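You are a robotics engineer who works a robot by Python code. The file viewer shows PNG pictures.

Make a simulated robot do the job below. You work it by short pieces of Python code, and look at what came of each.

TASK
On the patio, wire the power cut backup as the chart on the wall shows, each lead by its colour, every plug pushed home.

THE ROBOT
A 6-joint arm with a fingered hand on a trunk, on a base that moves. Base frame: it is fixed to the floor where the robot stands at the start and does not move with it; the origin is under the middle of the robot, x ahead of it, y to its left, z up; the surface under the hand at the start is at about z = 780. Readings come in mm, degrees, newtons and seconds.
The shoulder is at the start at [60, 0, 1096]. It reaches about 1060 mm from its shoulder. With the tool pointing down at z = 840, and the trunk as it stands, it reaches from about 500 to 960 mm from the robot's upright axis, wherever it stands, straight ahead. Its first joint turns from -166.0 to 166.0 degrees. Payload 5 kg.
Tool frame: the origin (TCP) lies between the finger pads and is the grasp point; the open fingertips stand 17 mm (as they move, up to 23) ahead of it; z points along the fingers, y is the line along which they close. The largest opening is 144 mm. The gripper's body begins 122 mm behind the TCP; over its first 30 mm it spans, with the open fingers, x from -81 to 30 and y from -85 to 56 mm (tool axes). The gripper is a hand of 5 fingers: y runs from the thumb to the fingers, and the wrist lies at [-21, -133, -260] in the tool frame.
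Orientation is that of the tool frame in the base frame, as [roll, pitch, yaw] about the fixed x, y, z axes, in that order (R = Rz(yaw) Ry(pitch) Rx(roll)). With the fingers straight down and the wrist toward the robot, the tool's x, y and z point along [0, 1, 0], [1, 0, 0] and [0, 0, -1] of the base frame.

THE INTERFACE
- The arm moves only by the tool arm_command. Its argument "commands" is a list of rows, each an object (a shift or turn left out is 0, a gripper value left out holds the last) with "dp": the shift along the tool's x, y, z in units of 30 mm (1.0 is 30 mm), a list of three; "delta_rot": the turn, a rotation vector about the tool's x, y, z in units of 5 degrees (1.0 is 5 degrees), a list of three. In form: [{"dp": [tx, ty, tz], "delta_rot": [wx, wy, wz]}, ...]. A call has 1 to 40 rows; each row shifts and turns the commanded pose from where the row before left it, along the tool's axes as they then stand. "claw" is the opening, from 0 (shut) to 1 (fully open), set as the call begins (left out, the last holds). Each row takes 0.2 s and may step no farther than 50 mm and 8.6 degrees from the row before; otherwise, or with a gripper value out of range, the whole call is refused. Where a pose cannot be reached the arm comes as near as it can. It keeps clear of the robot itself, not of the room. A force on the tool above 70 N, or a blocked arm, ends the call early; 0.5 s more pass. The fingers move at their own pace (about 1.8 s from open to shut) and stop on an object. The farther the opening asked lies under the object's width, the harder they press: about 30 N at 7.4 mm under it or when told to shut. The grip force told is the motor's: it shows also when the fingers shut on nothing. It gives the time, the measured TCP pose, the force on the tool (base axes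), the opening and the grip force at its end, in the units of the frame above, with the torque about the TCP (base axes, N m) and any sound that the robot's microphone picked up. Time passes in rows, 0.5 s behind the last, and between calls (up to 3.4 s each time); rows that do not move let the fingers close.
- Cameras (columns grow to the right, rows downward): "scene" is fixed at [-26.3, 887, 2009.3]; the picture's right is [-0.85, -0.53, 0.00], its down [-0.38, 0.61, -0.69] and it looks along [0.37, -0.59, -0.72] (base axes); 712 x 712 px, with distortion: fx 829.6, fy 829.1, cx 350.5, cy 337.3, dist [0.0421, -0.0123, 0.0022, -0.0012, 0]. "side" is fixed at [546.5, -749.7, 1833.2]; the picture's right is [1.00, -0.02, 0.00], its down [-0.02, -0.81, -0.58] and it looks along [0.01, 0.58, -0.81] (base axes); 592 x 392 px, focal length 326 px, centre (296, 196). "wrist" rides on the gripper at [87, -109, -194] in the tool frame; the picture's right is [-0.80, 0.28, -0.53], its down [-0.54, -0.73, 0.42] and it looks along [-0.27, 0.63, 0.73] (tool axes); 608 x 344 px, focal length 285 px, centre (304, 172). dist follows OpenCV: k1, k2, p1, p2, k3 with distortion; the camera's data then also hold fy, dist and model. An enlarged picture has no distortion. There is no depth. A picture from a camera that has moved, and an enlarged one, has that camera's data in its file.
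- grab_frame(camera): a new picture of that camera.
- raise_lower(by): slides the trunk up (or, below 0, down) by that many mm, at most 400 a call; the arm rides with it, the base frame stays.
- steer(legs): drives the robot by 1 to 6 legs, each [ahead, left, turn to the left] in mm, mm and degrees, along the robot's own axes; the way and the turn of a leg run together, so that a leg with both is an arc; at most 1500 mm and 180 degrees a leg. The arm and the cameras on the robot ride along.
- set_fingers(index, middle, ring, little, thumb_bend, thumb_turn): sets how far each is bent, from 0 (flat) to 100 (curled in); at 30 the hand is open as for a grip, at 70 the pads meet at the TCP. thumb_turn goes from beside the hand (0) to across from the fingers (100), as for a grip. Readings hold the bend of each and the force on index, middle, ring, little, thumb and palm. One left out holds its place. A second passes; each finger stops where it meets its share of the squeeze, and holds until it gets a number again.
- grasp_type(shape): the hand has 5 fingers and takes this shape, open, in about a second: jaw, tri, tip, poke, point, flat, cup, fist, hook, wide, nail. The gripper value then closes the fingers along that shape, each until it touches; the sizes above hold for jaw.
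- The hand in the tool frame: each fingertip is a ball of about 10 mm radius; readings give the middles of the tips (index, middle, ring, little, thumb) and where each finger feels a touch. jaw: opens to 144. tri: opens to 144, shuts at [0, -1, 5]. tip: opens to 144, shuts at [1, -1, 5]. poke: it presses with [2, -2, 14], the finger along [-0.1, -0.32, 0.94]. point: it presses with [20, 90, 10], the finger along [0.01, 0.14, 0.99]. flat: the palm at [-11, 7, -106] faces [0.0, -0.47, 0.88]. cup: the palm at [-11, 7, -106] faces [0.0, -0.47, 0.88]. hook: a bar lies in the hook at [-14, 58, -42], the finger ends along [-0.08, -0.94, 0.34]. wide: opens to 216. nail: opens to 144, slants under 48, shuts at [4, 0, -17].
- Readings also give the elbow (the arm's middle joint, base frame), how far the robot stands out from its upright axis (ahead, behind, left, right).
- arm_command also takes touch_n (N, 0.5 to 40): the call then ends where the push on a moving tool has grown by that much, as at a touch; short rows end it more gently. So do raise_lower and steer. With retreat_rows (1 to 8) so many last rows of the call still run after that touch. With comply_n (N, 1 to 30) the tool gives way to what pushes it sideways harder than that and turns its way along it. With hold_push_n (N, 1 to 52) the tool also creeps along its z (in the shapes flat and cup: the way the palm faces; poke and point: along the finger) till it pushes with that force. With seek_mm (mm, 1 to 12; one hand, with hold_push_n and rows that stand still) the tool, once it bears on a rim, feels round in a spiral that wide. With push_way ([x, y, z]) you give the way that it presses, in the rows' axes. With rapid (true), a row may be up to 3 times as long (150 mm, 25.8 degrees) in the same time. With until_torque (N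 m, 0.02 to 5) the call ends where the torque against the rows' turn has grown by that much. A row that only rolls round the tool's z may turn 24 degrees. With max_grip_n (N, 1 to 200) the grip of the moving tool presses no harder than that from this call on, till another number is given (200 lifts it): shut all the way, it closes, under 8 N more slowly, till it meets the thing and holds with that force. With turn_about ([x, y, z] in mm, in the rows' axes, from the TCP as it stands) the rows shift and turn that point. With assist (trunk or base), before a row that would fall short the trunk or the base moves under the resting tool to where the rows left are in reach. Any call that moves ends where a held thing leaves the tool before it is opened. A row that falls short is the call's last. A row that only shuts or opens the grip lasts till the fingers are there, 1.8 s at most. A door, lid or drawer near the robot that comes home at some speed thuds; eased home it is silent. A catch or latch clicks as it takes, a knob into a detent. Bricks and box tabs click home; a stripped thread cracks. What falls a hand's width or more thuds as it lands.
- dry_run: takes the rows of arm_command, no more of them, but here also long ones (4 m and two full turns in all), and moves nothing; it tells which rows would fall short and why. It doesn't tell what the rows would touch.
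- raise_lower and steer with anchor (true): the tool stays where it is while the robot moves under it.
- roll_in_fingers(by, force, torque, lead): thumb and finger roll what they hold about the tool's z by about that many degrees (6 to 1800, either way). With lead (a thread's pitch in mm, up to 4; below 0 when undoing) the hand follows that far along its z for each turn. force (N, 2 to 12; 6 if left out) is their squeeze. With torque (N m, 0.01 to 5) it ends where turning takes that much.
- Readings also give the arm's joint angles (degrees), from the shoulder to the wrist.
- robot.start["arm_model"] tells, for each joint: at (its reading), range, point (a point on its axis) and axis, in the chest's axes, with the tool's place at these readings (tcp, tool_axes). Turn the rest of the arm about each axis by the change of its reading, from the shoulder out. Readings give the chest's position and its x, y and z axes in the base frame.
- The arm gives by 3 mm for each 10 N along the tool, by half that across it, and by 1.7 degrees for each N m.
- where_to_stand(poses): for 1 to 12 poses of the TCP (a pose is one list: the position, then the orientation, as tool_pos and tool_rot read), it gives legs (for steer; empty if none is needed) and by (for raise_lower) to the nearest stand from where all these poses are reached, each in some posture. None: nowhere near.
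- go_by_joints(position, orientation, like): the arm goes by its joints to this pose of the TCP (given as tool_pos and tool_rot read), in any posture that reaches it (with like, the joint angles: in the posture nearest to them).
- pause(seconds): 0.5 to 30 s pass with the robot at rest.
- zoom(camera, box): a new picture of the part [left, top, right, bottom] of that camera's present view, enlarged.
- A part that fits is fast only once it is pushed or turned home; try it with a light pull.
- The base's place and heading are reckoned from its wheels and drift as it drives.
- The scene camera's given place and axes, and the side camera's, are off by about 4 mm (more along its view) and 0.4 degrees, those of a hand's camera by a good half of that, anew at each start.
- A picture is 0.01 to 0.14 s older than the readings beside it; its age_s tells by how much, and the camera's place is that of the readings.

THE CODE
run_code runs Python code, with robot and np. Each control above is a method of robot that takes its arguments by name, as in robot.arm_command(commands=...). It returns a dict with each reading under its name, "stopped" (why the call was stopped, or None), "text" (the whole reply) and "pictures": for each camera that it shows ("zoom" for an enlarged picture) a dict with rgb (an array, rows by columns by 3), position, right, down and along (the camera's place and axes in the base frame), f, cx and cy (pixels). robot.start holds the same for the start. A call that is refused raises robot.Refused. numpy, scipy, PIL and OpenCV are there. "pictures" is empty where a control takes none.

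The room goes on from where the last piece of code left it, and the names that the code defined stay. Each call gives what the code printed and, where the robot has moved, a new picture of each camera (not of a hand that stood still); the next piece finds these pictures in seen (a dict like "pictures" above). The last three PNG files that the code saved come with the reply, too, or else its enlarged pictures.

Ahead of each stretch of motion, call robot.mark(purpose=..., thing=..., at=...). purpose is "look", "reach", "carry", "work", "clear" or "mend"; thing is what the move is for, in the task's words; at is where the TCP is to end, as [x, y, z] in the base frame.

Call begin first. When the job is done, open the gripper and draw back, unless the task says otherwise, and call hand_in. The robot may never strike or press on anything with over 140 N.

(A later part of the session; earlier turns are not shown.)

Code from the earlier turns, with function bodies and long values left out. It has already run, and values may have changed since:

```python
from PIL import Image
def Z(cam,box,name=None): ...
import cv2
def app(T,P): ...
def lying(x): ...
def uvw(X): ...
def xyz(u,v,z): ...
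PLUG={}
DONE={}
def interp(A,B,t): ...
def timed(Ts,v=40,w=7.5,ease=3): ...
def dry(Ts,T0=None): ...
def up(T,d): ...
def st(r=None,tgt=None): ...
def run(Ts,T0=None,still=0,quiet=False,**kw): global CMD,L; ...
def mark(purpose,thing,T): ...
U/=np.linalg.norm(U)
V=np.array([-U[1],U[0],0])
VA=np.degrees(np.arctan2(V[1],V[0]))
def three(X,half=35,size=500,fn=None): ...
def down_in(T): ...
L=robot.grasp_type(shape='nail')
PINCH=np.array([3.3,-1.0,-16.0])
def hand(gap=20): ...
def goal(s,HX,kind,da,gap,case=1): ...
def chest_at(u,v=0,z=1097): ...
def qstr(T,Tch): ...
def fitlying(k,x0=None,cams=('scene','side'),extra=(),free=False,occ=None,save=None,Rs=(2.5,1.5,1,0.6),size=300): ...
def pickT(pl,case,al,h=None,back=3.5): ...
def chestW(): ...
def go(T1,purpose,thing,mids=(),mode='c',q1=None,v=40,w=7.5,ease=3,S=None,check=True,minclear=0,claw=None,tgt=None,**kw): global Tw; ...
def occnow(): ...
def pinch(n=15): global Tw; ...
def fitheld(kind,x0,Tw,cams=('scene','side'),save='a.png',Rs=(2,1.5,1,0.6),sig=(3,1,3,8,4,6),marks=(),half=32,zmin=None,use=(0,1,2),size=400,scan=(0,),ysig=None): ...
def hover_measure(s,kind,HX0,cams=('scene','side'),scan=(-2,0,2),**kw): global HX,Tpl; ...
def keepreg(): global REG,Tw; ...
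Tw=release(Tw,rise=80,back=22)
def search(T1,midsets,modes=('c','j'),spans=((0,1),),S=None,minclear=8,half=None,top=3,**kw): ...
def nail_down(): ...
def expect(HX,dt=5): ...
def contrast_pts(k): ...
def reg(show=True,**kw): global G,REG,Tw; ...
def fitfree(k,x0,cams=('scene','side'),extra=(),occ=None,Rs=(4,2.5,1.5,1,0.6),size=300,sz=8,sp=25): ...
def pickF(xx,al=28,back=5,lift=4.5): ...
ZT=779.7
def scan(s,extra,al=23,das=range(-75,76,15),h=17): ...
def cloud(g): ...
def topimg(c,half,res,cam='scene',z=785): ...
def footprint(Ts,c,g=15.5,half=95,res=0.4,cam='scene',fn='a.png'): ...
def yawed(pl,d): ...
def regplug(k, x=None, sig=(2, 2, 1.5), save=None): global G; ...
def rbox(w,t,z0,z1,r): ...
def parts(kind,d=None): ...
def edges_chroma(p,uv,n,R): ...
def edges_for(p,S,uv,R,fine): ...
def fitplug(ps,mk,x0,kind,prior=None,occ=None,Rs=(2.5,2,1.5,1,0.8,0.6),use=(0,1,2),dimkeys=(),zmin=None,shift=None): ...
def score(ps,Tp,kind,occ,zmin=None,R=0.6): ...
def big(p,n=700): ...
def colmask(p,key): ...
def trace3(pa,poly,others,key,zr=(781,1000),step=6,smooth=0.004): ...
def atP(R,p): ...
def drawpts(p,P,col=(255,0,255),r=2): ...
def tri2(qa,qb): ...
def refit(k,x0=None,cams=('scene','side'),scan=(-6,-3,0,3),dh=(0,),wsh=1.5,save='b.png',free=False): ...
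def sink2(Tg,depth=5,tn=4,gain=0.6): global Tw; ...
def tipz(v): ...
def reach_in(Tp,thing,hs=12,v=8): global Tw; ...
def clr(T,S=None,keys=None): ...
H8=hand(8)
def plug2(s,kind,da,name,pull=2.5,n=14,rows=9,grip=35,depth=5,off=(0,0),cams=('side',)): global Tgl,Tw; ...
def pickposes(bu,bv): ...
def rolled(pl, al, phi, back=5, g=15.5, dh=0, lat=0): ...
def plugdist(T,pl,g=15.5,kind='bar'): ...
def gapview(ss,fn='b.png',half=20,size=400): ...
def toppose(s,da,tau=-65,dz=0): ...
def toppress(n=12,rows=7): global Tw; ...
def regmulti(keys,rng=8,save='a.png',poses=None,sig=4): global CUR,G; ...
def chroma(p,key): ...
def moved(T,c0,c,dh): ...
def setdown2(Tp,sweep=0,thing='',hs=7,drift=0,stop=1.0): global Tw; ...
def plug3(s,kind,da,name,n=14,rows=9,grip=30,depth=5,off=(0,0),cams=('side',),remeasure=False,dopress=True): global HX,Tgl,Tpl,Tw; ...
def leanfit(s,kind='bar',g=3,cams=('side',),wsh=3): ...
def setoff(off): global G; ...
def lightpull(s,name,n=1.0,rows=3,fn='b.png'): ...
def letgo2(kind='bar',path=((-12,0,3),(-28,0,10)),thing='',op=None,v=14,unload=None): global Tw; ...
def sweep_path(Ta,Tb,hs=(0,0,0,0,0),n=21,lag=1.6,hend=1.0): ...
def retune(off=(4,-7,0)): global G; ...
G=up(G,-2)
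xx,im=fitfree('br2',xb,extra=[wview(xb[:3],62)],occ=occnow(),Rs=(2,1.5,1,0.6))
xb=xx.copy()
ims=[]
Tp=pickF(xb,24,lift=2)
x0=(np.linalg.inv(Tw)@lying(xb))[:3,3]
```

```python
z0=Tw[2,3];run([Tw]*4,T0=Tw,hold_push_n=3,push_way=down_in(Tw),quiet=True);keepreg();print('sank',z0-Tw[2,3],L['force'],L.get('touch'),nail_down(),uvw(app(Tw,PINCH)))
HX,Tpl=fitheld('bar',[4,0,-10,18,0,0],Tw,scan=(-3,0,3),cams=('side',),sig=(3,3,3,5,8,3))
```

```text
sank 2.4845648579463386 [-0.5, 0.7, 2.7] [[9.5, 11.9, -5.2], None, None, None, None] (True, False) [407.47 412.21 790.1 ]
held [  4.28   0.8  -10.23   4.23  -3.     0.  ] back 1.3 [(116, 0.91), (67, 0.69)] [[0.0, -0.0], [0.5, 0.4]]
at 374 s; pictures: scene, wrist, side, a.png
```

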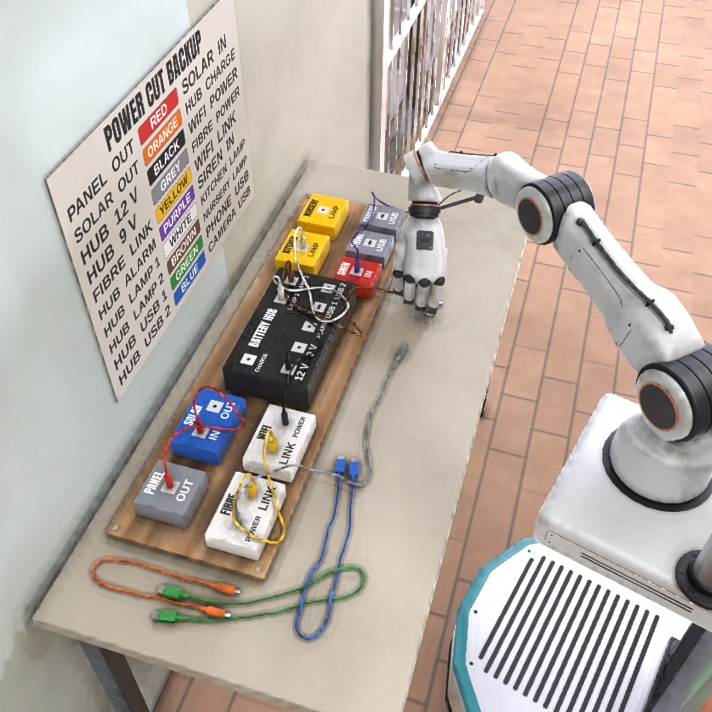

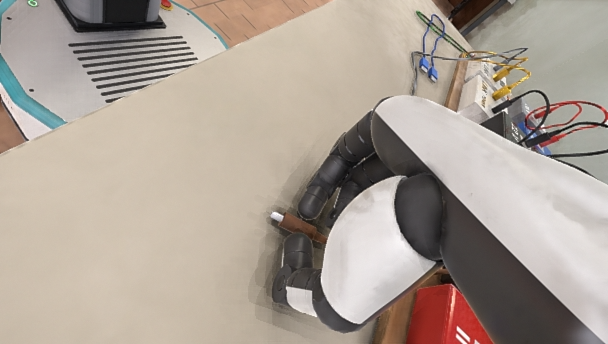

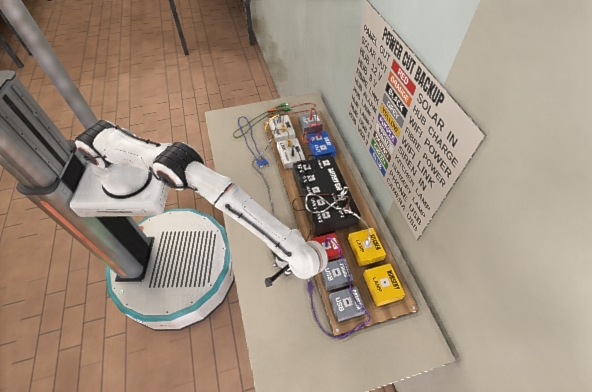

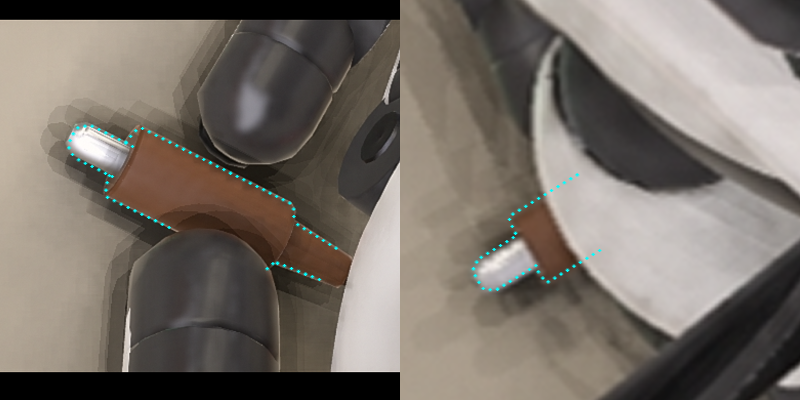

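```python
pl=np.r_[Tpl[:3,3],np.degrees(np.arctan2(Tpl[1,2],Tpl[0,2]))];print(uvw(pl[:3]),(pl[3]-VA+90+180)%360-180, 'pitch',np.degrees(np.arcsin(Tpl[2,2])))
print(robot.start['arm_model'])
for al in (12,16,20,24,27):
    T=pickT(pl,1,al,back=5)
    print(al,clr(T,hand(15))[:2],[ (b,qstr(T,chest_at(*b))) for b in [(-5,-99),(-5,-40),(-50,0)]])
for al in (10,14,18,22):
    print(al,[(d_,clr(goal('NURSERY',[4.5,0,-6.5,al,0,0],'bar',d_,-9),H8)[:2]) for d_ in(-60,-45,-30)])
```

```text
[405.95 410.84 784.33] -73.73531378580424 pitch -4.106758457011127
{'at': [56.89, 13.85, 0.0, 88.22, 15.47, 71.45, -89.58], 'range': [[-164.0, 164.0], [-84.0, 118.0], [0.0, 0.0], [2.0, 147.0], [-164.0, 164.0], [-164.0, 164.0], [-172.0, 172.0]], 'point': [[59.8, 0.4, -173.1], [59.7, 0.4, -1.5], [73.6, -20.8, 101.6], [126.6, -102.2, 332.7], [201.2, -216.6, 343.6], [350.3, -445.2, 285.3], [392.4, -445.2, 229.4]], 'axis': [[0.0003, -0.0004, -1.0], [0.8376, 0.5462, 0.0], [0.0, 0.0, 0.0], [0.8376, 0.5462, 0.0], [0.5342, -0.8192, -0.2086], [0.9926, 0.0058, 0.1215], [0.6017, -0.0008, -0.7987]], 'slides': [False, False, False, False, False, False, False], 'tcp': [483.6, -424.1, 25.1], 'tool_axes': [[0.0007, 1.0, -0.0005], [1.0, -0.0007, -0.0002], [-0.0002, -0.0005, -1.0]]}
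12 [(-1.6, 'TABLE'), (30.6, 'BOARD')] [((-5, -99), '[27, 80, 30, -42, 138, 163] / [27, 80, 30, -116, -138, 89] self48 arm147'), ((-5, -40), '[30, 67, 54, -32, 120, 170]x / [30, 67, 54, -131, -120, 72] self62 arm147'), ((-50, 0), '[35, 68, 52, -37, 122, 165] / [35, 68, 52, -132, -122, 69] self67 arm147')]
16 [(-1.4, 'TABLE'), (26.5, 'BOARD')] [((-5, -99), '[26, 89, 13, -62, 161, 149] / [26, 89, 13, -100, -160, 110] self39 arm141'), ((-5, -40), '[29, 69, 51, -37, 124, 171]x / [29, 69, 51, -130, -124, 78] self55 arm141'), ((-50, 0), '[34, 70, 49, -41, 126, 166] / [34, 70, 49, -132, -126, 75] self61 arm141')]
20 [(-1.2, 'TABLE'), (23.1, 'BOARD')] [((-5, -99), 'none'), ((-5, -40), '[28, 72, 46, -42, 129, 171]x / [28, 72, 47, -129, -129, 84] self49 arm134'), ((-50, 0), '[33, 73, 45, -46, 131, 165] / [33, 72, 45, -131, -131, 81] self55 arm134')]
24 [(-1.1, 'TABLE'), (20.3, 'BOARD')] [((-5, -99), 'none'), ((-5, -40), '[27, 75, 42, -48, 136, 169] / [27, 75, 42, -126, -136, 91] self42 arm126'), ((-50, 0), '[32, 75, 40, -52, 137, 164] / [32, 75, 40, -129, -137, 88] self49 arm126')]
27 [(-1.0, 'TABLE'), (17.7, 'BOARD')] [((-5, -99), 'none'), ((-5, -40), '[26, 77, 38, -54, 141, 167] / [26, 77, 38, -124, -141, 97] self38 arm119'), ((-50, 0), '[31, 78, 37, -58, 142, 162] / [31, 78, 37, -126, -142, 93] self45 arm119')]
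10 [(-60, [(-21.5, 'BOARD'), (-10.6, 'TABLE')]), (-45, [(-10.6, 'TABLE'), (1.5, 'BOARD')]), (-30, [(-10.6, 'TABLE'), (1.8, 'NURSERY')])]
14 [(-60, [(-6.8, 'BOARD'), (1.3, 'PHONE')]), (-45, [(2.9, 'NURSERY'), (4.0, 'TABLE')]), (-30, [(2.9, 'NURSERY'), (4.0, 'TABLE')])]
18 [(-60, [(2.4, 'SIREN'), (2.7, 'PHONE')]), (-45, [(3.9, 'NURSERY'), (12.1, 'KITCHEN')]), (-30, [(3.9, 'NURSERY'), (12.1, 'KITCHEN')])]
22 [(-60, [(4.9, 'NURSERY'), (5.5, 'SIREN')]), (-45, [(4.9, 'NURSERY'), (15.1, 'KITCHEN')]), (-30, [(4.9, 'NURSERY'), (15.0, 'KITCHEN')])]
at 374 s; pictures: none, as the robot has not moved
```

```python
HXp=np.array([4.5,0,-6.5,22,0,0])
for b in [(-5,-35),(-20,-10),(0,0),(30,-20)]:
    Tc=chest_at(*b);print(b)
    print('  br pick',qstr(pickT(pl,1,24,back=5),Tc))
    print('  NURSERY',qstr(goal('NURSERY',HXp,'bar',-45,0),Tc))
    print('  gy pick',qstr(pickT(PLUG['gy2'],1,27,back=5),Tc))
    for d_ in(5,20):print('  9V',d_,qstr(goal('9V',HXp,'bar',d_,0),Tc))
    print('  pu pick',qstr(pickT(PLUG['pu1'],1,27,back=5),Tc))
    for d_ in(15,30):print('  ALARM',d_,qstr(goal('ALARM',HXp,'bar',d_,0),Tc))
print(L['robot reaches out'] if 'robot reaches out' in L else [k_ for k_ in L])
```

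```text
(-5, -35)
  br pick [27, 74, 44, -47, 134, 170]x / [27, 74, 44, -128, -134, 89] self43 arm126
  NURSERY [35, 65, 66, 96, 51, 139] / [35, 65, 66, -57, -51, -14] self145 arm113
  gy pick [-3, 49, 94, -53, 92, 171]x / [-3, 49, 94, -178, -92, 46]x self93 arm89
  9V 5 [22, 39, 115, 66, 84, 107] / [22, 38, 115, -66, -84, -25] self121 arm164
  9V 20 [24, 45, 102, 46, 95, 109] / [24, 45, 102, -77, -95, -14] self108 arm131
  pu pick [48, 68, 56, 29, 77, -95] / [48, 68, 56, -108, -77, 128] self28 arm164
  ALARM 15 [28, 46, 99, 46, 95, 110] / [28, 46, 99, -77, -95, -12] self108 arm146
  ALARM 30 [28, 54, 83, 27, 111, 107] / [28, 54, 83, -81, -111, -1] self91 arm128
(-20, -10)
  br pick [29, 71, 48, -46, 131, 170]x / [29, 71, 48, -132, -131, 85] self48 arm126
  NURSERY [37, 64, 68, 93, 54, 138] / [37, 64, 68, -58, -54, -14] self145 arm113
  gy pick [-1, 46, 99, -53, 88, 172]x / [-1, 46, 99, 179, -88, 44]x self95 arm89
  9V 5 [26, 38, 117, 63, 85, 105] / [26, 38, 117, -68, -85, -25] self118 arm164
  9V 20 [27, 44, 104, 43, 97, 106] / [27, 44, 104, -78, -97, -15] self106 arm131
  pu pick [51, 68, 55, 27, 79, -97] / [51, 68, 55, -108, -79, 128] self24 arm164
  ALARM 15 [31, 46, 100, 43, 97, 108] / [31, 46, 100, -78, -97, -13] self106 arm146
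  ALARM 30 [30, 53, 85, 24, 112, 105] / [30, 53, 85, -82, -112, -2] self89 arm128
(0, 0)
  br pick [29, 67, 57, -42, 123, 175]x / [29, 67, 57, -136, -123, 81] self50 arm126
  NURSERY [37, 61, 74, 96, 55, 133] / [37, 61, 74, -55, -55, -18] self148 arm113
  gy pick [-2, 45, 102, -52, 87, 175]x / [-2, 45, 102, 179, -87, 45]x self93 arm89
  9V 5 [25, 36, 121, 65, 85, 104] / [24, 36, 121, -66, -85, -27] self119 arm164
  9V 20 [26, 42, 108, 45, 95, 105] / [26, 42, 108, -78, -95, -17] self108 arm131
  pu pick [51, 64, 63, 30, 76, -100] / [51, 64, 63, -108, -76, 123] self28 arm164
  ALARM 15 [30, 43, 105, 44, 96, 107] / [30, 43, 105, -78, -96, -16] self107 arm146
  ALARM 30 [29, 51, 90, 26, 110, 104] / [29, 51, 90, -83, -110, -5] self91 arm128
(30, -20)
  br pick [26, 66, 59, -39, 122, 179]x / [26, 66, 59, -135, -122, 83] self46 arm126
  NURSERY [34, 59, 77, 101, 53, 131] / [34, 59, 77, -51, -53, -21] self149 arm113
  gy pick [-6, 46, 99, -50, 90, 175]x / [-6, 46, 99, -177, -90, 48]x self90 arm89
  9V 5 [20, 36, 121, 70, 82, 104] / [20, 36, 121, -63, -82, -29] self122 arm164
  9V 20 [21, 42, 109, 49, 93, 106] / [21, 42, 109, -76, -93, -18] self111 arm131
  pu pick [48, 61, 69, 33, 72, -99] / [48, 61, 69, -107, -72, 121] self34 arm164
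  ALARM 15 [26, 43, 106, 49, 93, 108] / [26, 43, 106, -76, -93, -17] self110 arm146
  ALARM 30 [26, 50, 91, 30, 107, 106] / [26, 50, 91, -82, -107, -6] self95 arm128
['stopped', 'text', 't', 'tool_pos', 'tool_rot', 'force', 'mean force', 'ft_torque', 'finger_gap', 'grasp_force', 'shape', 'bend', 'finger forces', 'fingertips', 'touch', 'joint angles', 'elbow', "joints allow a turn about the tool's z of", 'trunk travel left (down, up)', 'robot x, y, heading', 'stands out', 'chest position', 'chest axes', 'pictures']
at 374 s; pictures: none, as the robot has not moved
```

```python
for b in [(-25,-35),(-35,-25),(-20,-45)]:
    Tc=chest_at(*b);print(b)
    for al in(22,25):print('  br pick',qstr(pickT(pl,1,al,back=5),Tc))
    print('  NURSERY',qstr(goal('NURSERY',HXp,'bar',-45,0),Tc))
    print('  gy pick',qstr(pickT(PLUG['gy2'],1,27,back=5),Tc))
    p2=PLUG['pu1'].copy();p2[:3]-=35*V;print('  pu pick',qstr(pickT(p2,1,27,back=5),Tc))
```

```text
(-25, -35)
  br pick [29, 76, 38, -49, 137, 165] / [29, 76, 39, -125, -137, 90] self46 arm130
  br pick [28, 79, 34, -55, 144, 163] / [28, 79, 34, -122, -144, 96] self42 arm124
  NURSERY [36, 67, 61, 92, 51, 143] / [36, 67, 61, -61, -51, -10] self143 arm113
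  gy pick [-1, 49, 93, -54, 92, 170] / [-1, 49, 93, -180, -92, 44]x self95 arm89
  pu pick [52, 68, 55, 27, 80, -98] / [52, 68, 55, -108, -80, 128] self23 arm164
(-35, -25)
  br pick [30, 76, 39, -50, 137, 164] / [30, 76, 39, -126, -137, 89] self48 arm130
  br pick [29, 79, 34, -56, 143, 162] / [29, 79, 34, -123, -143, 95] self43 arm124
  NURSERY [37, 68, 60, 91, 52, 143] / [37, 68, 60, -62, -52, -9] self142 arm113
  gy pick [1, 48, 95, -54, 90, 170]x / [1, 48, 95, 179, -90, 43]x self96 arm89
  pu pick [53, 70, 53, 25, 82, -98] / [53, 70, 53, -108, -82, 129] self20 arm164
(-20, -45)
  br pick [28, 78, 36, -50, 140, 165] / [28, 77, 36, -123, -140, 92] self44 arm130
  br pick [27, 81, 30, -58, 147, 161] / [27, 81, 31, -119, -147, 100] self40 arm124
  NURSERY [35, 68, 60, 93, 50, 143] / [35, 68, 60, -61, -50, -10] self142 arm113
  gy pick [-1, 50, 91, -54, 93, 169] / [-1, 50, 91, -178, -93, 45]x self94 arm89
  pu pick [51, 68, 55, 27, 79, -97] / [51, 68, 55, -108, -79, 128] self24 arm164
at 374 s; pictures: none, as the robot has not moved
```

```python
print(qstr(up(Tw,8),chest_at(-25,-35)))
Tp=pickT(pl,1,24,back=5);mark('reach','brown lead, free plug',Tp)
run([up(Tw,4),up(Tw,9)],T0=Tw,quiet=True);keepreg()
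d=-20*U+64*V;h=np.radians(L['robot x, y, heading'][2]);c,s_=np.cos(h),np.sin(h)
L=robot.steer(legs=[[float(c*d[0]+s_*d[1]),float(-s_*d[0]+c*d[1]),0]],anchor=True);st();print(L['robot x, y, heading'],uvw(L['chest position']));keepreg()
xx,im=fitfree('br2',xb,cams=('side',),occ=occnow());Image.fromarray(im).save('b.png')
three(xb[:3],half=35,size=400)
```

```text
[36, 62, 60, -21, 112, 165] / [36, 62, 60, -128, -112, 59] self79 arm176
t377.0 pinch[ 501.9 -281.9  799.2] psi/tau[118.1  -0. ] F[-0.5, 0.1, -0.2] Tq[0.01, -0.02, 0.02] gap16.0 grip0.1 ff[0.0, 0.0, 0.1, 0.0, 0.0] tips[[4.0, 18.2, -16.1], [2.8, -19.6, -16.9]] q[ 36  62  61 -21 111 166]  
[-38.2, 17.6, 0.3] [ -25.15  -33.97 1097.1 ]
br2 [ 501.42 -292.59  788.71 -154.49  -14.84   -0.  ] uv [409.29 411.72 788.71] ang -79 [(71, 0.82)]
at 377 s; pictures: scene, wrist, side, b.png, a.png
```

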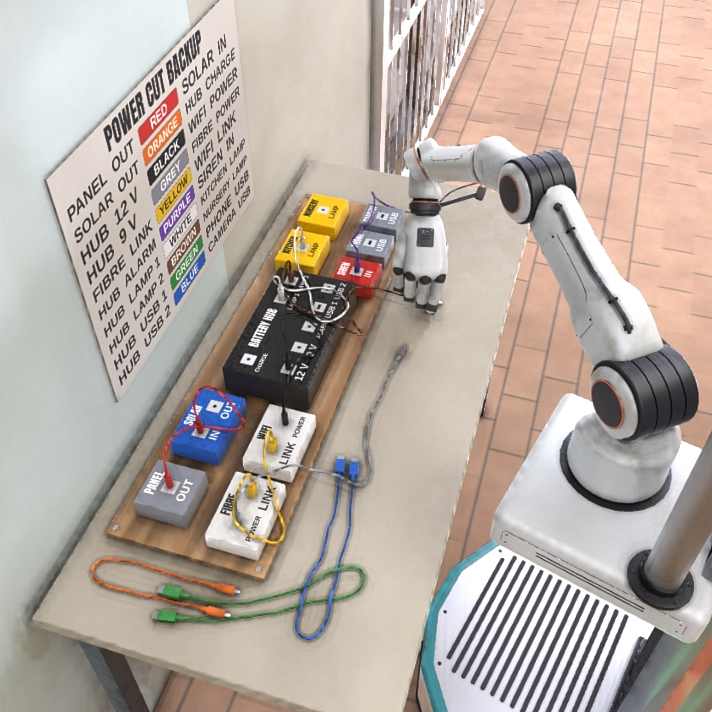

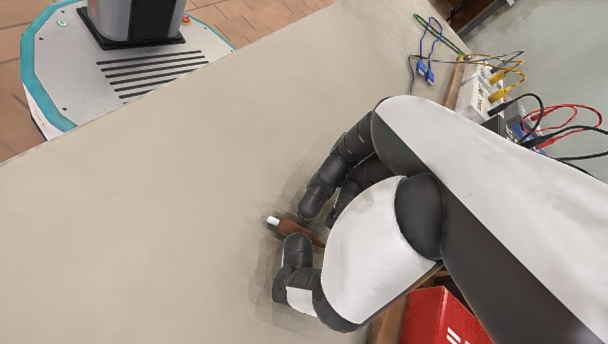

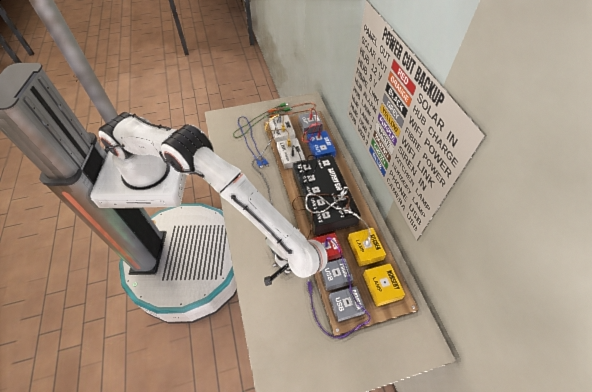

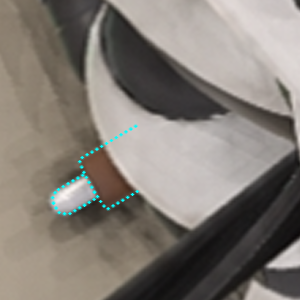

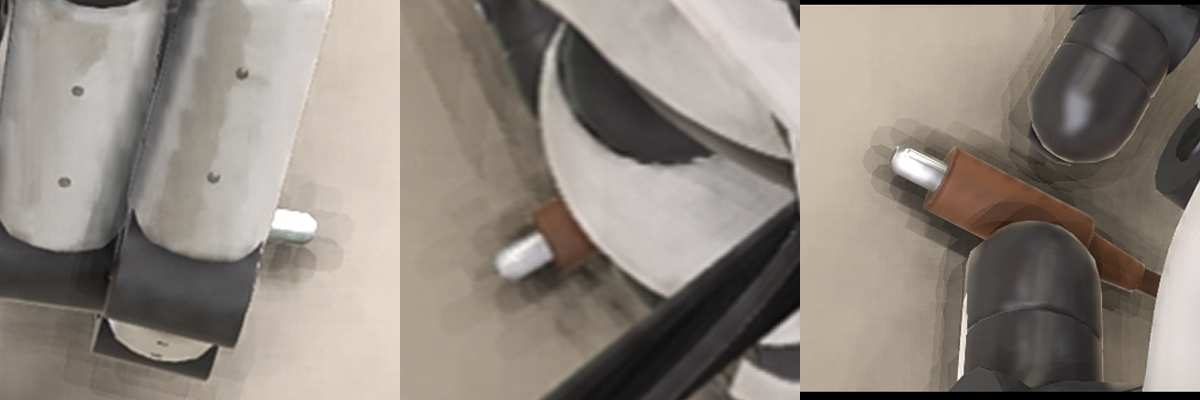

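```python
HX,Tpl=fitheld('bar',[4,0,-3,6,0,0],Tw,scan=(-3,0,3),cams=('scene','side'),sig=(4,4,4,8,8,3))
print(uvw(Tpl[:3,3]),np.degrees(np.arcsin(Tpl[2,2])),(np.degrees(np.arctan2(Tpl[1,2],Tpl[0,2]))-VA+90+180)%360-180)
regmulti(['bl2'],rng=8,save='b.png')
HX,Tpl=fitheld('bar',HX,Tw,scan=(0,),cams=('scene','side'),sig=(4,4,4,8,8,3))
print(uvw(Tpl[:3,3]),np.degrees(np.arcsin(Tpl[2,2])),(np.degrees(np.arctan2(Tpl[1,2],Tpl[0,2]))-VA+90+180)%360-180)
```

```text
held [ 4.68 -1.56 -5.08  0.56 -4.56 -0.  ] back 1.5 [(104, 0.8), (63, 0.75)] [[0.0, -0.0], [-0.0, -0.0], [0.0, 0.3]]
[407.08 412.5  785.87] -0.5661171063553803 -72.14098154737204
bl2 [ 0.6 -0.3] [(108, 0.66)]; 
regmulti [0. 0. 0. 0. 0. 0.] res [] offset [ 0.57 -8.   -1.3 ]
held [ 5.16 -2.19 -6.16 -0.54 -5.18  0.  ] back 1.9 [(103, 0.82), (65, 0.8)] [[0.0, -0.0], [0.0, -0.0], [-0.0, 0.3]]
[407.8  412.17 786.96] 0.5298554183578873 -71.52248486019471
at 377 s; pictures: b.png, a.png
```

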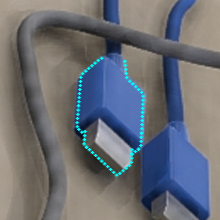

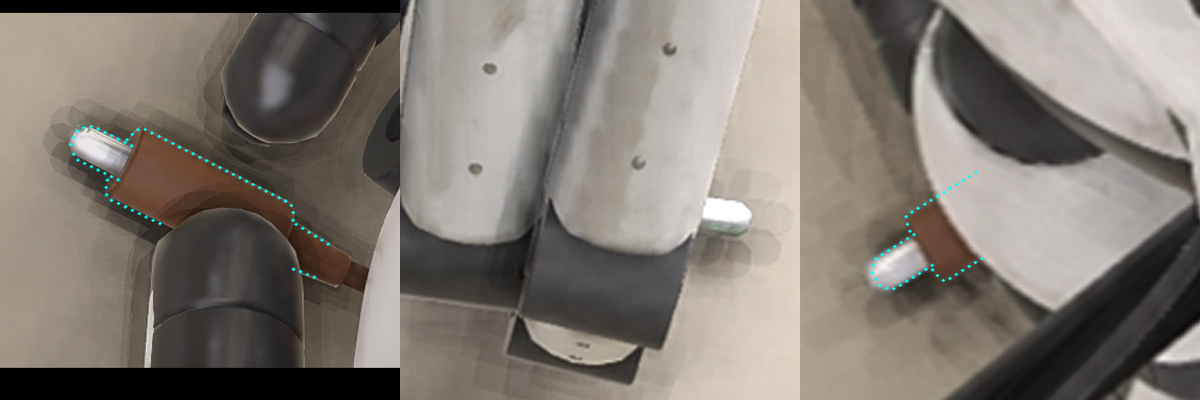

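```python
pl=np.r_[xyz(407.3,412.4,785.6),-73+VA-90];Tp=pickT(pl,1,24,back=5);print(qstr(Tp,chestW()))
Ts=[up(interp(Tw,up(Tp,1.0),t),2.5*np.sin(np.pi*t)) for t in np.linspace(0,1,9)];Tt=timed(Ts,v=6,w=4.5,ease=2);d=dry(Tt,Tw);print(len(Tt),d[:200])
if d.startswith('every'):
    mark('reach','brown lead, free plug',Tp);run(Tt,T0=Tw,quiet=True);Tw=Tt[-1];print('set: F',L['force'],L.get('touch'),L['stopped'] or '')
    if not nail_down()[0] and not nail_down()[1]: run([Tw]*3,T0=Tw,hold_push_n=3,push_way=down_in(Tw),quiet=True)
    keepreg();print('down',app(Tw,PINCH)[2]-app(Tp,PINCH)[2],L['force'],L.get('touch'),nail_down())
    HX,Tpl=fitheld('bar',[4.5,0,-9.3,24,0,0],Tw,scan=(-6,-3,0,3),cams=('scene','side'),sig=(3,3,3,3,8,3))
```

```text
[28, 77, 38, -52, 140, 165] / [28, 77, 38, -125, -140, 92] self44 arm126
7 every row is in reach
set: F [-0.1, -0.4, 0.0] None 
down -0.6402079558383775 [0.0, 0.6, 1.8] [[-2.8, 10.8, -6.8], None, None, None, [-2.8, -11.9, -7.0]] (True, False)
held [ 5.42 -0.09 -8.45 29.98  3.13 -0.  ] back 5.6 [(119, 0.89), (64, 0.44), (120, 0.91)] [[0.0, -0.0], [0.4, -0.0], [0.3, 0.7]]
at 380 s; pictures: scene, wrist, side, a.png
```

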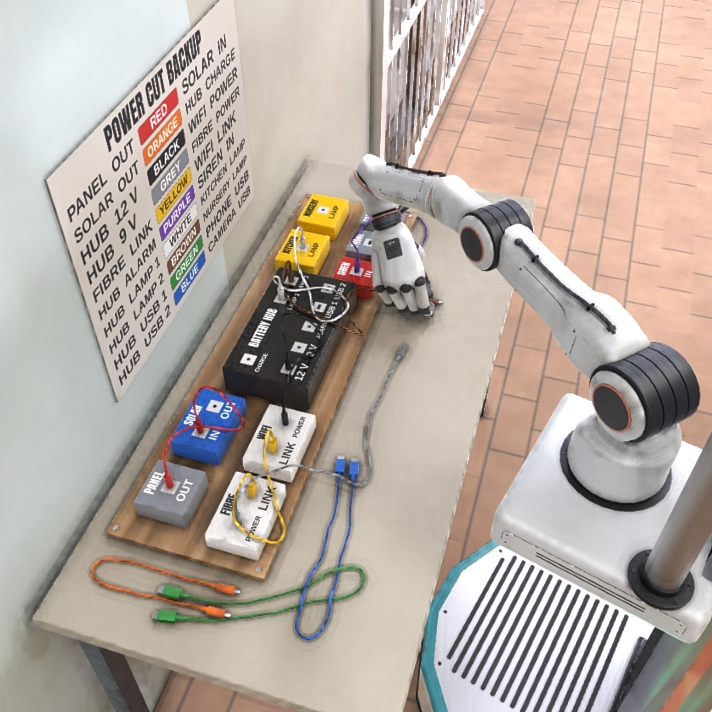

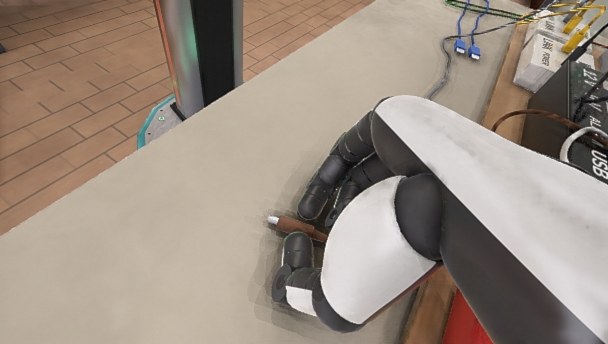

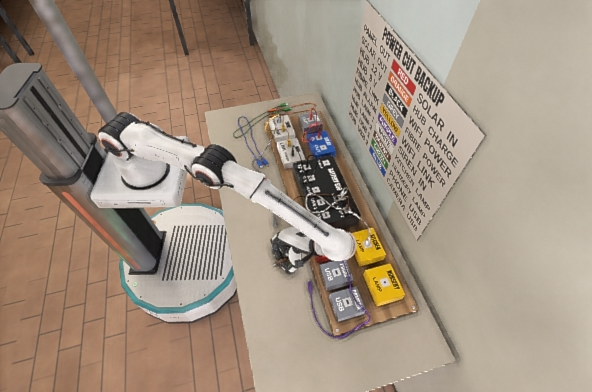

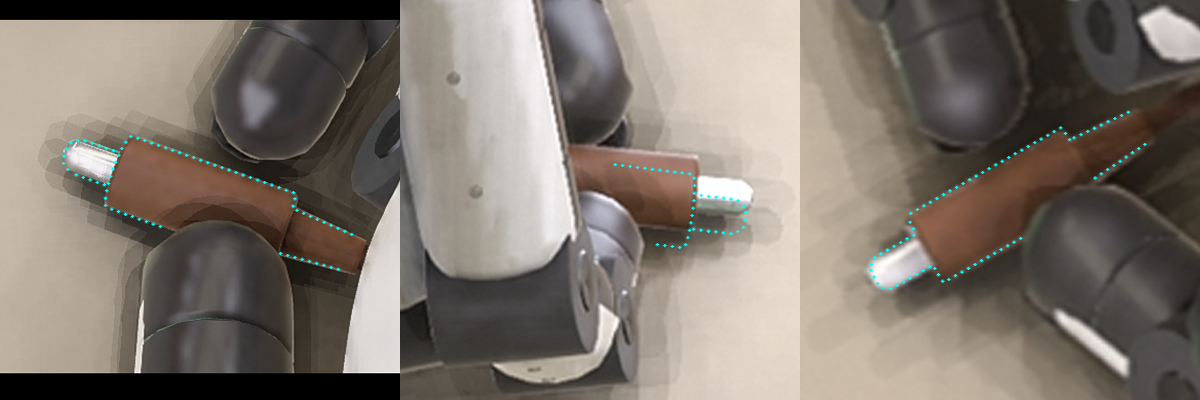

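```python
pinch(15);HX,Tpl=fitheld('bar',[5,-0.6,-9,25,0,0],Tw,scan=(-3,0,3),cams=('side',))
G=up(G,ZT+11-app(Tw,PINCH)[2]);keepreg();print(L['finger_gap'],L.get('touch'))
s='NURSERY';da=-45;HXp=expect(HX,4);HXp[2]=-6.3;HXp[3]=22;print(HXp)
Tg=goal(s,HXp,'bar',da,19);print(clr(goal(s,HXp,'bar',da,-9),H8),qstr(Tg,chestW()))
k=search(up(Tg,3),[[xyz(460,520,900)],[xyz(450,500,915),xyz(540,640,905)],[xyz(480,560,915)]],modes=('j',),S=H8,minclear=-2,lift=(0,0,25),pre=(0,0,12),half=1);print(k)
```

```text
t382.7 pinch[ 505.9 -281.5  790.4] psi/tau[121.7  23.8] F[0.8, -1.9, 3.3] Tq[-0.03, -0.02, 0.0] gap5.3 grip14.4 ff[11.2, 0.0, 0.0, 0.0, 14.5] tips[[4.9, 11.2, -16.0], [2.8, -14.2, -19.0]] q[ 28  78  37 -52 140 165] err[-0.1  6.6  0.4] [-0.1 -0.1  0.3]  {'mean force': [0.79, -0.73, 3.37], 'touch': [[4.2, 4.4, -15.7], None, None, None, [2.4, -8.1, -14.4]], "joints allow a turn about the tool's z of": [0.0, -20.0]}
pnp [-1.4   0.55  1.06  0.11  0.06  0.03] sd [1.49 2.68 1.5 ] W_LINK:0.6 REJECTED
held [ 4.51  1.04 -7.11 26.81 -2.09 -0.  ] back 5.0 [(95, 0.94), (91, 0.86)] [[-0.0, 0.0], [-0.2, -0.3]]
5.3 [[4.2, 4.4, -15.7], None, None, None, [2.4, -8.1, -14.4]]
[ 3.71  1.04 -6.3  22.   -2.09 -0.  ]
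[(5.5, 'NURSERY'), (16.7, 'KITCHEN'), (27.8, 'BOARD'), (28.8, 'TABLE')] [36, 65, 63, 93, 53, 143] / [36, 65, 63, -59, -53, -9] self142 arm127
618 mids 0 j  {'ok': True, 'q': [36, 65, 64, 92, 53, 143], 'marg': 7, 'jump': 4, 'clear': (-1.1, 'TABLE', (3, 12, -15)), 'arm': 127, 'selfc': 44, 'rot': 120, 'jt': 346, 'mid': (33.9, 'relief SIREN')}
619 mids 2 j  {'ok': True, 'q': [36, 65, 64, 92, 53, 143], 'marg': 7, 'jump': 4, 'clear': (-1.1, 'TABLE', (3, 12, -15)), 'arm': 127, 'selfc': 44, 'rot': 120, 'jt': 347, 'mid': (41.7, 'SIREN')}
623 mids 1 j  {'ok': True, 'q': [36, 65, 64, 92, 53, 143], 'marg': 7, 'jump': 4, 'clear': (-1.1, 'TABLE', (3, 12, -15)), 'arm': 127, 'selfc': 44, 'rot': 119, 'jt': 353, 'mid': (41.1, 'SIREN')}
407,418,790 ψ121 τ23 e0 | 407,419,823 ψ121 τ20 e0 | 423,451,865 ψ119 τ1 e-1 | 453,508,898 ψ112 τ-25 e-4 | 485,563,899 ψ97 τ-46 e-4 | 536,640,897 ψ79 τ-61 e-1 | 571,694,894 ψ65 τ-67 e0 | 580,707,879 ψ59 τ-68 e2
{'mids': [array([ 618.97, -314.44,  900.  ])], 'mode': 'j', 'q1': array([ 36.1 ,  64.81,   0.  ,  63.5 ,  92.42,  52.91, 143.04]), 'lift': (0, 0, 25), 'pre': (0, 0, 12)}
at 383 s; pictures: scene, wrist, side, a.png
```

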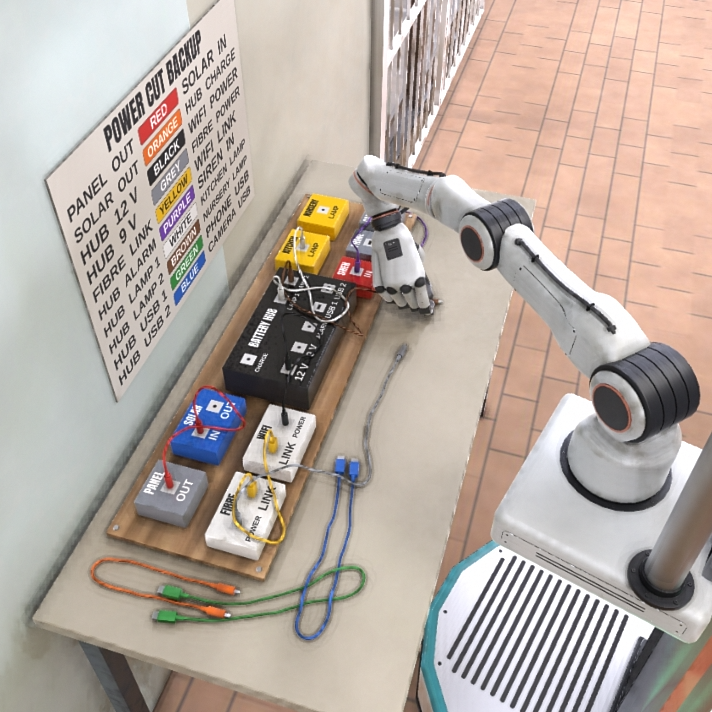

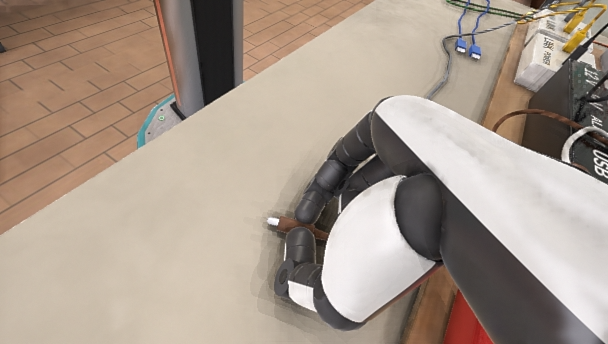

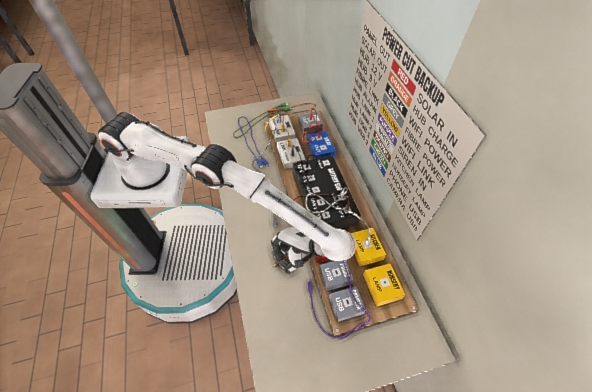

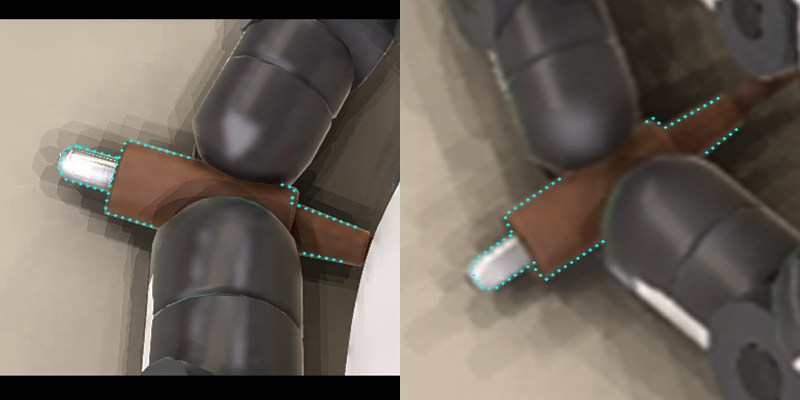

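```python
HXp[1]=0.0
Tg=goal(s,HXp,'bar',da,19)
k=search(up(Tg,3),[[xyz(445,510,928),xyz(530,640,922)]],modes=('j',),S=H8,minclear=-2,lift=(0,0,25),pre=(0,0,14),half=1)
go(up(Tg,3),'carry','brown plug to NURSERY LAMP',S=H8,minclear=-2,v=30,w=6.5,ease=4,**k)
G=up(G,-3);keepreg();reg(rng=10);CUR=None;e=hover_measure(s,'bar',HXp)
```

```text
630 mids 0 j  {'ok': True, 'q': [36, 65, 64, 93, 53, 143], 'marg': 7, 'jump': 4, 'clear': (-1.1, 'TABLE', (3, 12, -15)), 'arm': 127, 'selfc': 44, 'rot': 120, 'jt': 358, 'mid': (41.7, 'SIREN')}
407,418,790 ψ121 τ23 e0 | 408,421,832 ψ121 τ19 e0 | 423,460,895 ψ119 τ0 e-2 | 448,517,927 ψ112 τ-27 e-6 | 483,573,926 ψ97 τ-47 e-5 | 527,635,922 ψ79 τ-61 e-2 | 565,689,909 ψ65 τ-67 e0 | 579,707,879 ψ59 τ-68 e2
23 {'ok': True, 'q': [36, 65, 64, 93, 53, 143], 'marg': 7, 'jump': 2, 'clear': (-1.1, 'TABLE', (3, 12, -15)), 'arm': 127, 'selfc': 44, 'rot': 120, 'jt': 358, 'mid': (41.6, 'SIREN')}
t387.7 pinch[ 831.7 -373.   877.6] psi/tau[ 60.2 -67.6] F[-0.1, -0.7, 0.7] Tq[0.0, 0.01, 0.05] gap2.2 grip6.6 ff[8.6, 0.1, 0.0, 0.1, 7.9] tips[[5.1, 10.8, -14.5], [3.2, -14.5, -18.8]] q[ 36  65  63  92  53 144] err[ 0.9 10.1 -1.9] [0.1 0.5 0.7]  {'touch': [[2.3, 3.9, -10.8], None, None, None, [2.1, -5.9, -10.6]], "joints allow a turn about the tool's z of": [90.0, -70.0]}
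pnp [-2.19 -0.9  -3.   -0.05  0.29 -0.  ] sd [0.09 0.06 0.02] PHONE:1.0 KITCHEN:0.8 NURSERY:1.0 
pnp [-0.09 -0.05  0.01 -0.01  0.01 -0.01] sd [0.09 0.06 0.02] PHONE:1.0 KITCHEN:0.8 NURSERY:1.0 
held [ 4.48 -0.41 -6.68 24.33 -4.2  -0.  ] back 4.9 [(96, 0.94), (55, 0.75)] [[0.0, -0.0], [-0.0, 0.0], [-0.0, 0.1]]
tip-socket (u,v,z) [-0.34 -3.09 16.08] lean(u,v) deg [ 3.1 -0.3] yaw -44.8
at 388 s; pictures: scene, wrist, side, a.png
```

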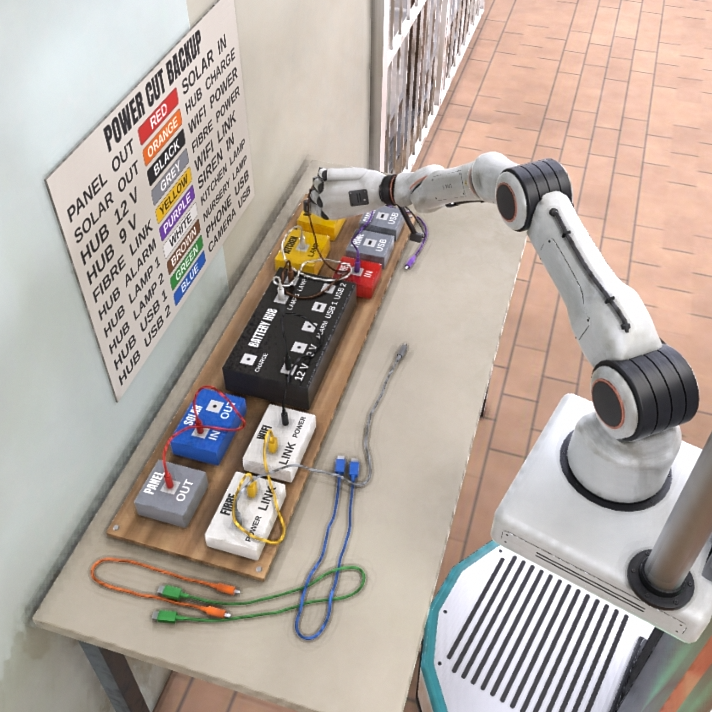

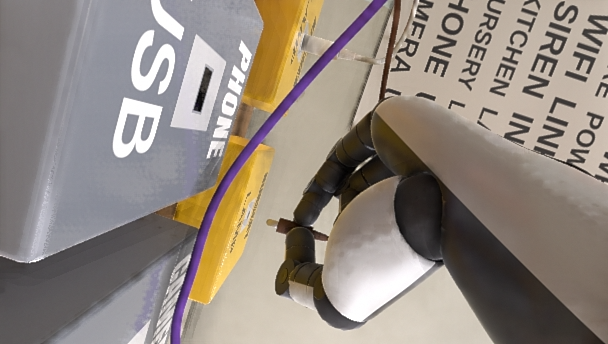

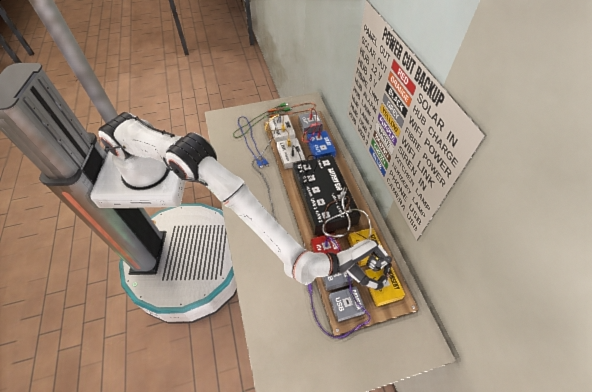

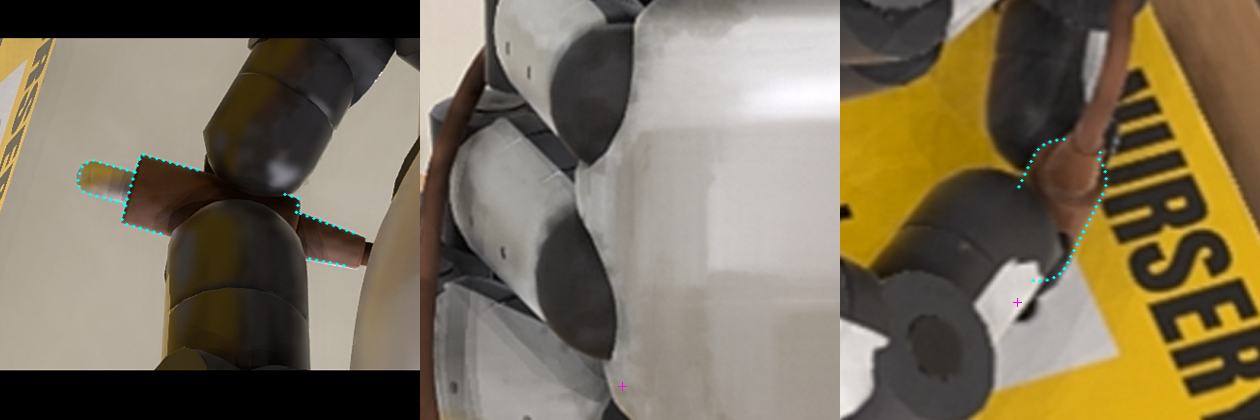

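```python
h=plug3('NURSERY','bar',-45,('brown','NURSERY LAMP'),grip=35,rows=10,remeasure=True);print(h)
```

```text
seated clearance [(6.7, 'NURSERY'), (21.1, 'KITCHEN'), (29.3, 'PHONE'), (31.3, 'BOARD')]
pnp [-0.02  0.46  1.72  0.01 -0.13 -0.09] sd [0.09 0.08 0.02] PHONE:1.0 KITCHEN:0.8 NURSERY:1.0 
at 3.5: reading [ 0.31 -0.11  0.52] camera [-0.12 -0.02  2.27] [-0.3, 0.3, -0.7]
held [ 4.28 -0.07 -6.2  26.12 -4.44 -0.  ] back 5.1 [(97, 0.92), (51, 0.8)] [[-0.0, -0.0], [0.0, 0.0]]
tip-socket (u,v,z) [0.48 1.06 2.31] lean(u,v) deg [1.3 1.1] yaw -45.5
entered: tool vs rim pose [-0.31 -0.69 -2.02] F(u,v,z) [-0.7 -2.3 -1. ] stop 
press: sank 9.7 F [-3.9, 0.2, 13.9] mean [-2.04, -0.38, 9.11] grip 30.1 [[1.2, 4.6, -7.2], None, None, None, [1.9, -6.1, -9.5]] heard: snap 
snap
at 393 s; pictures: scene, wrist, side, c.png, b.png
```

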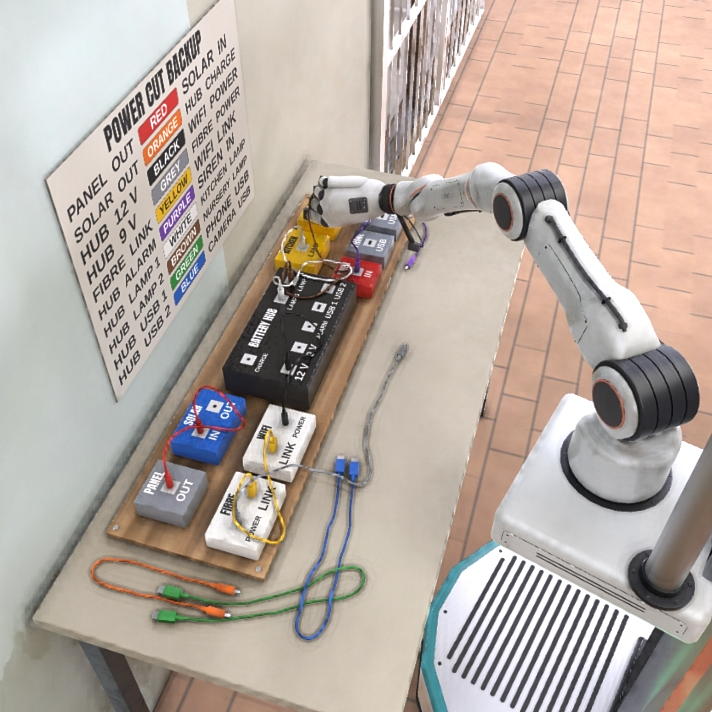

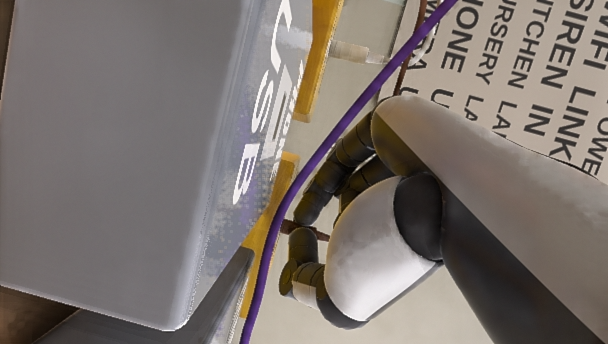

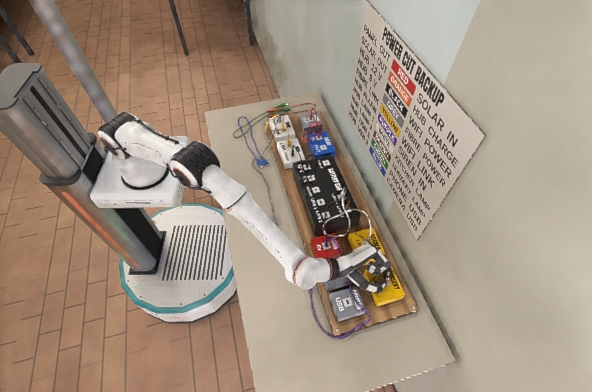

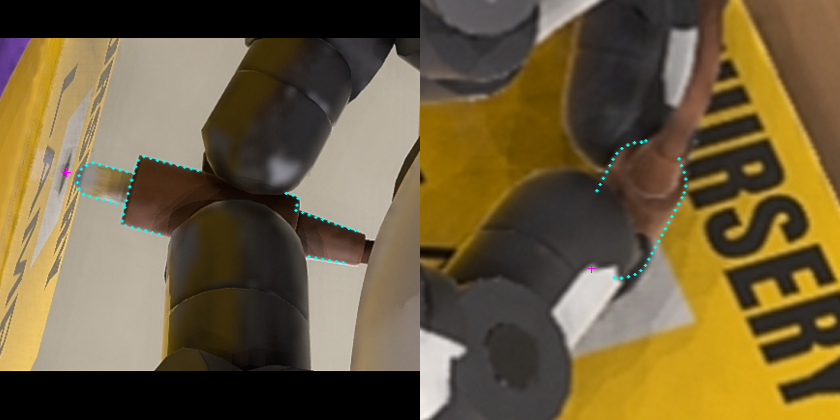

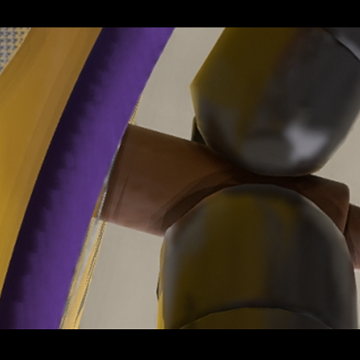

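```python
DONE['NURSERY']='br2'
a=Z('scene',[250,150,400,330]);b=Z('side',[300,190,420,310])
Image.fromarray(np.hstack([cv2.resize(np.asarray(a['rgb']).astype(np.uint8),None,fx=800/np.asarray(a['rgb']).shape[0],fy=800/np.asarray(a['rgb']).shape[0])[:800],cv2.resize(np.asarray(b['rgb']).astype(np.uint8),None,fx=800/np.asarray(b['rgb']).shape[0],fy=800/np.asarray(b['rgb']).shape[0])[:800]])).save('a.png')
```

```text
at 393 s; pictures: none, as the robot has not moved
```

View a.png

```text
The path a.png is not an absolute path, it should start with `/`. Maybe you meant /a.png?
```

```python
def ZZ2(specs,fn='a.png',H=700):
    ims=[]
    for cam,box in specs:
        im=np.asarray(Z(cam,box)['rgb']).astype(np.uint8);ims.append(cv2.resize(im,(int(im.shape[1]*H/im.shape[0]),H),interpolation=cv2.INTER_CUBIC))
    Image.fromarray(np.hstack(ims)).save(fn)
ZZ2([('scene',[250,160,400,310]),('side',[300,190,420,310])],fn='d.png')
```

```text
at 393 s; pictures: d.png
```

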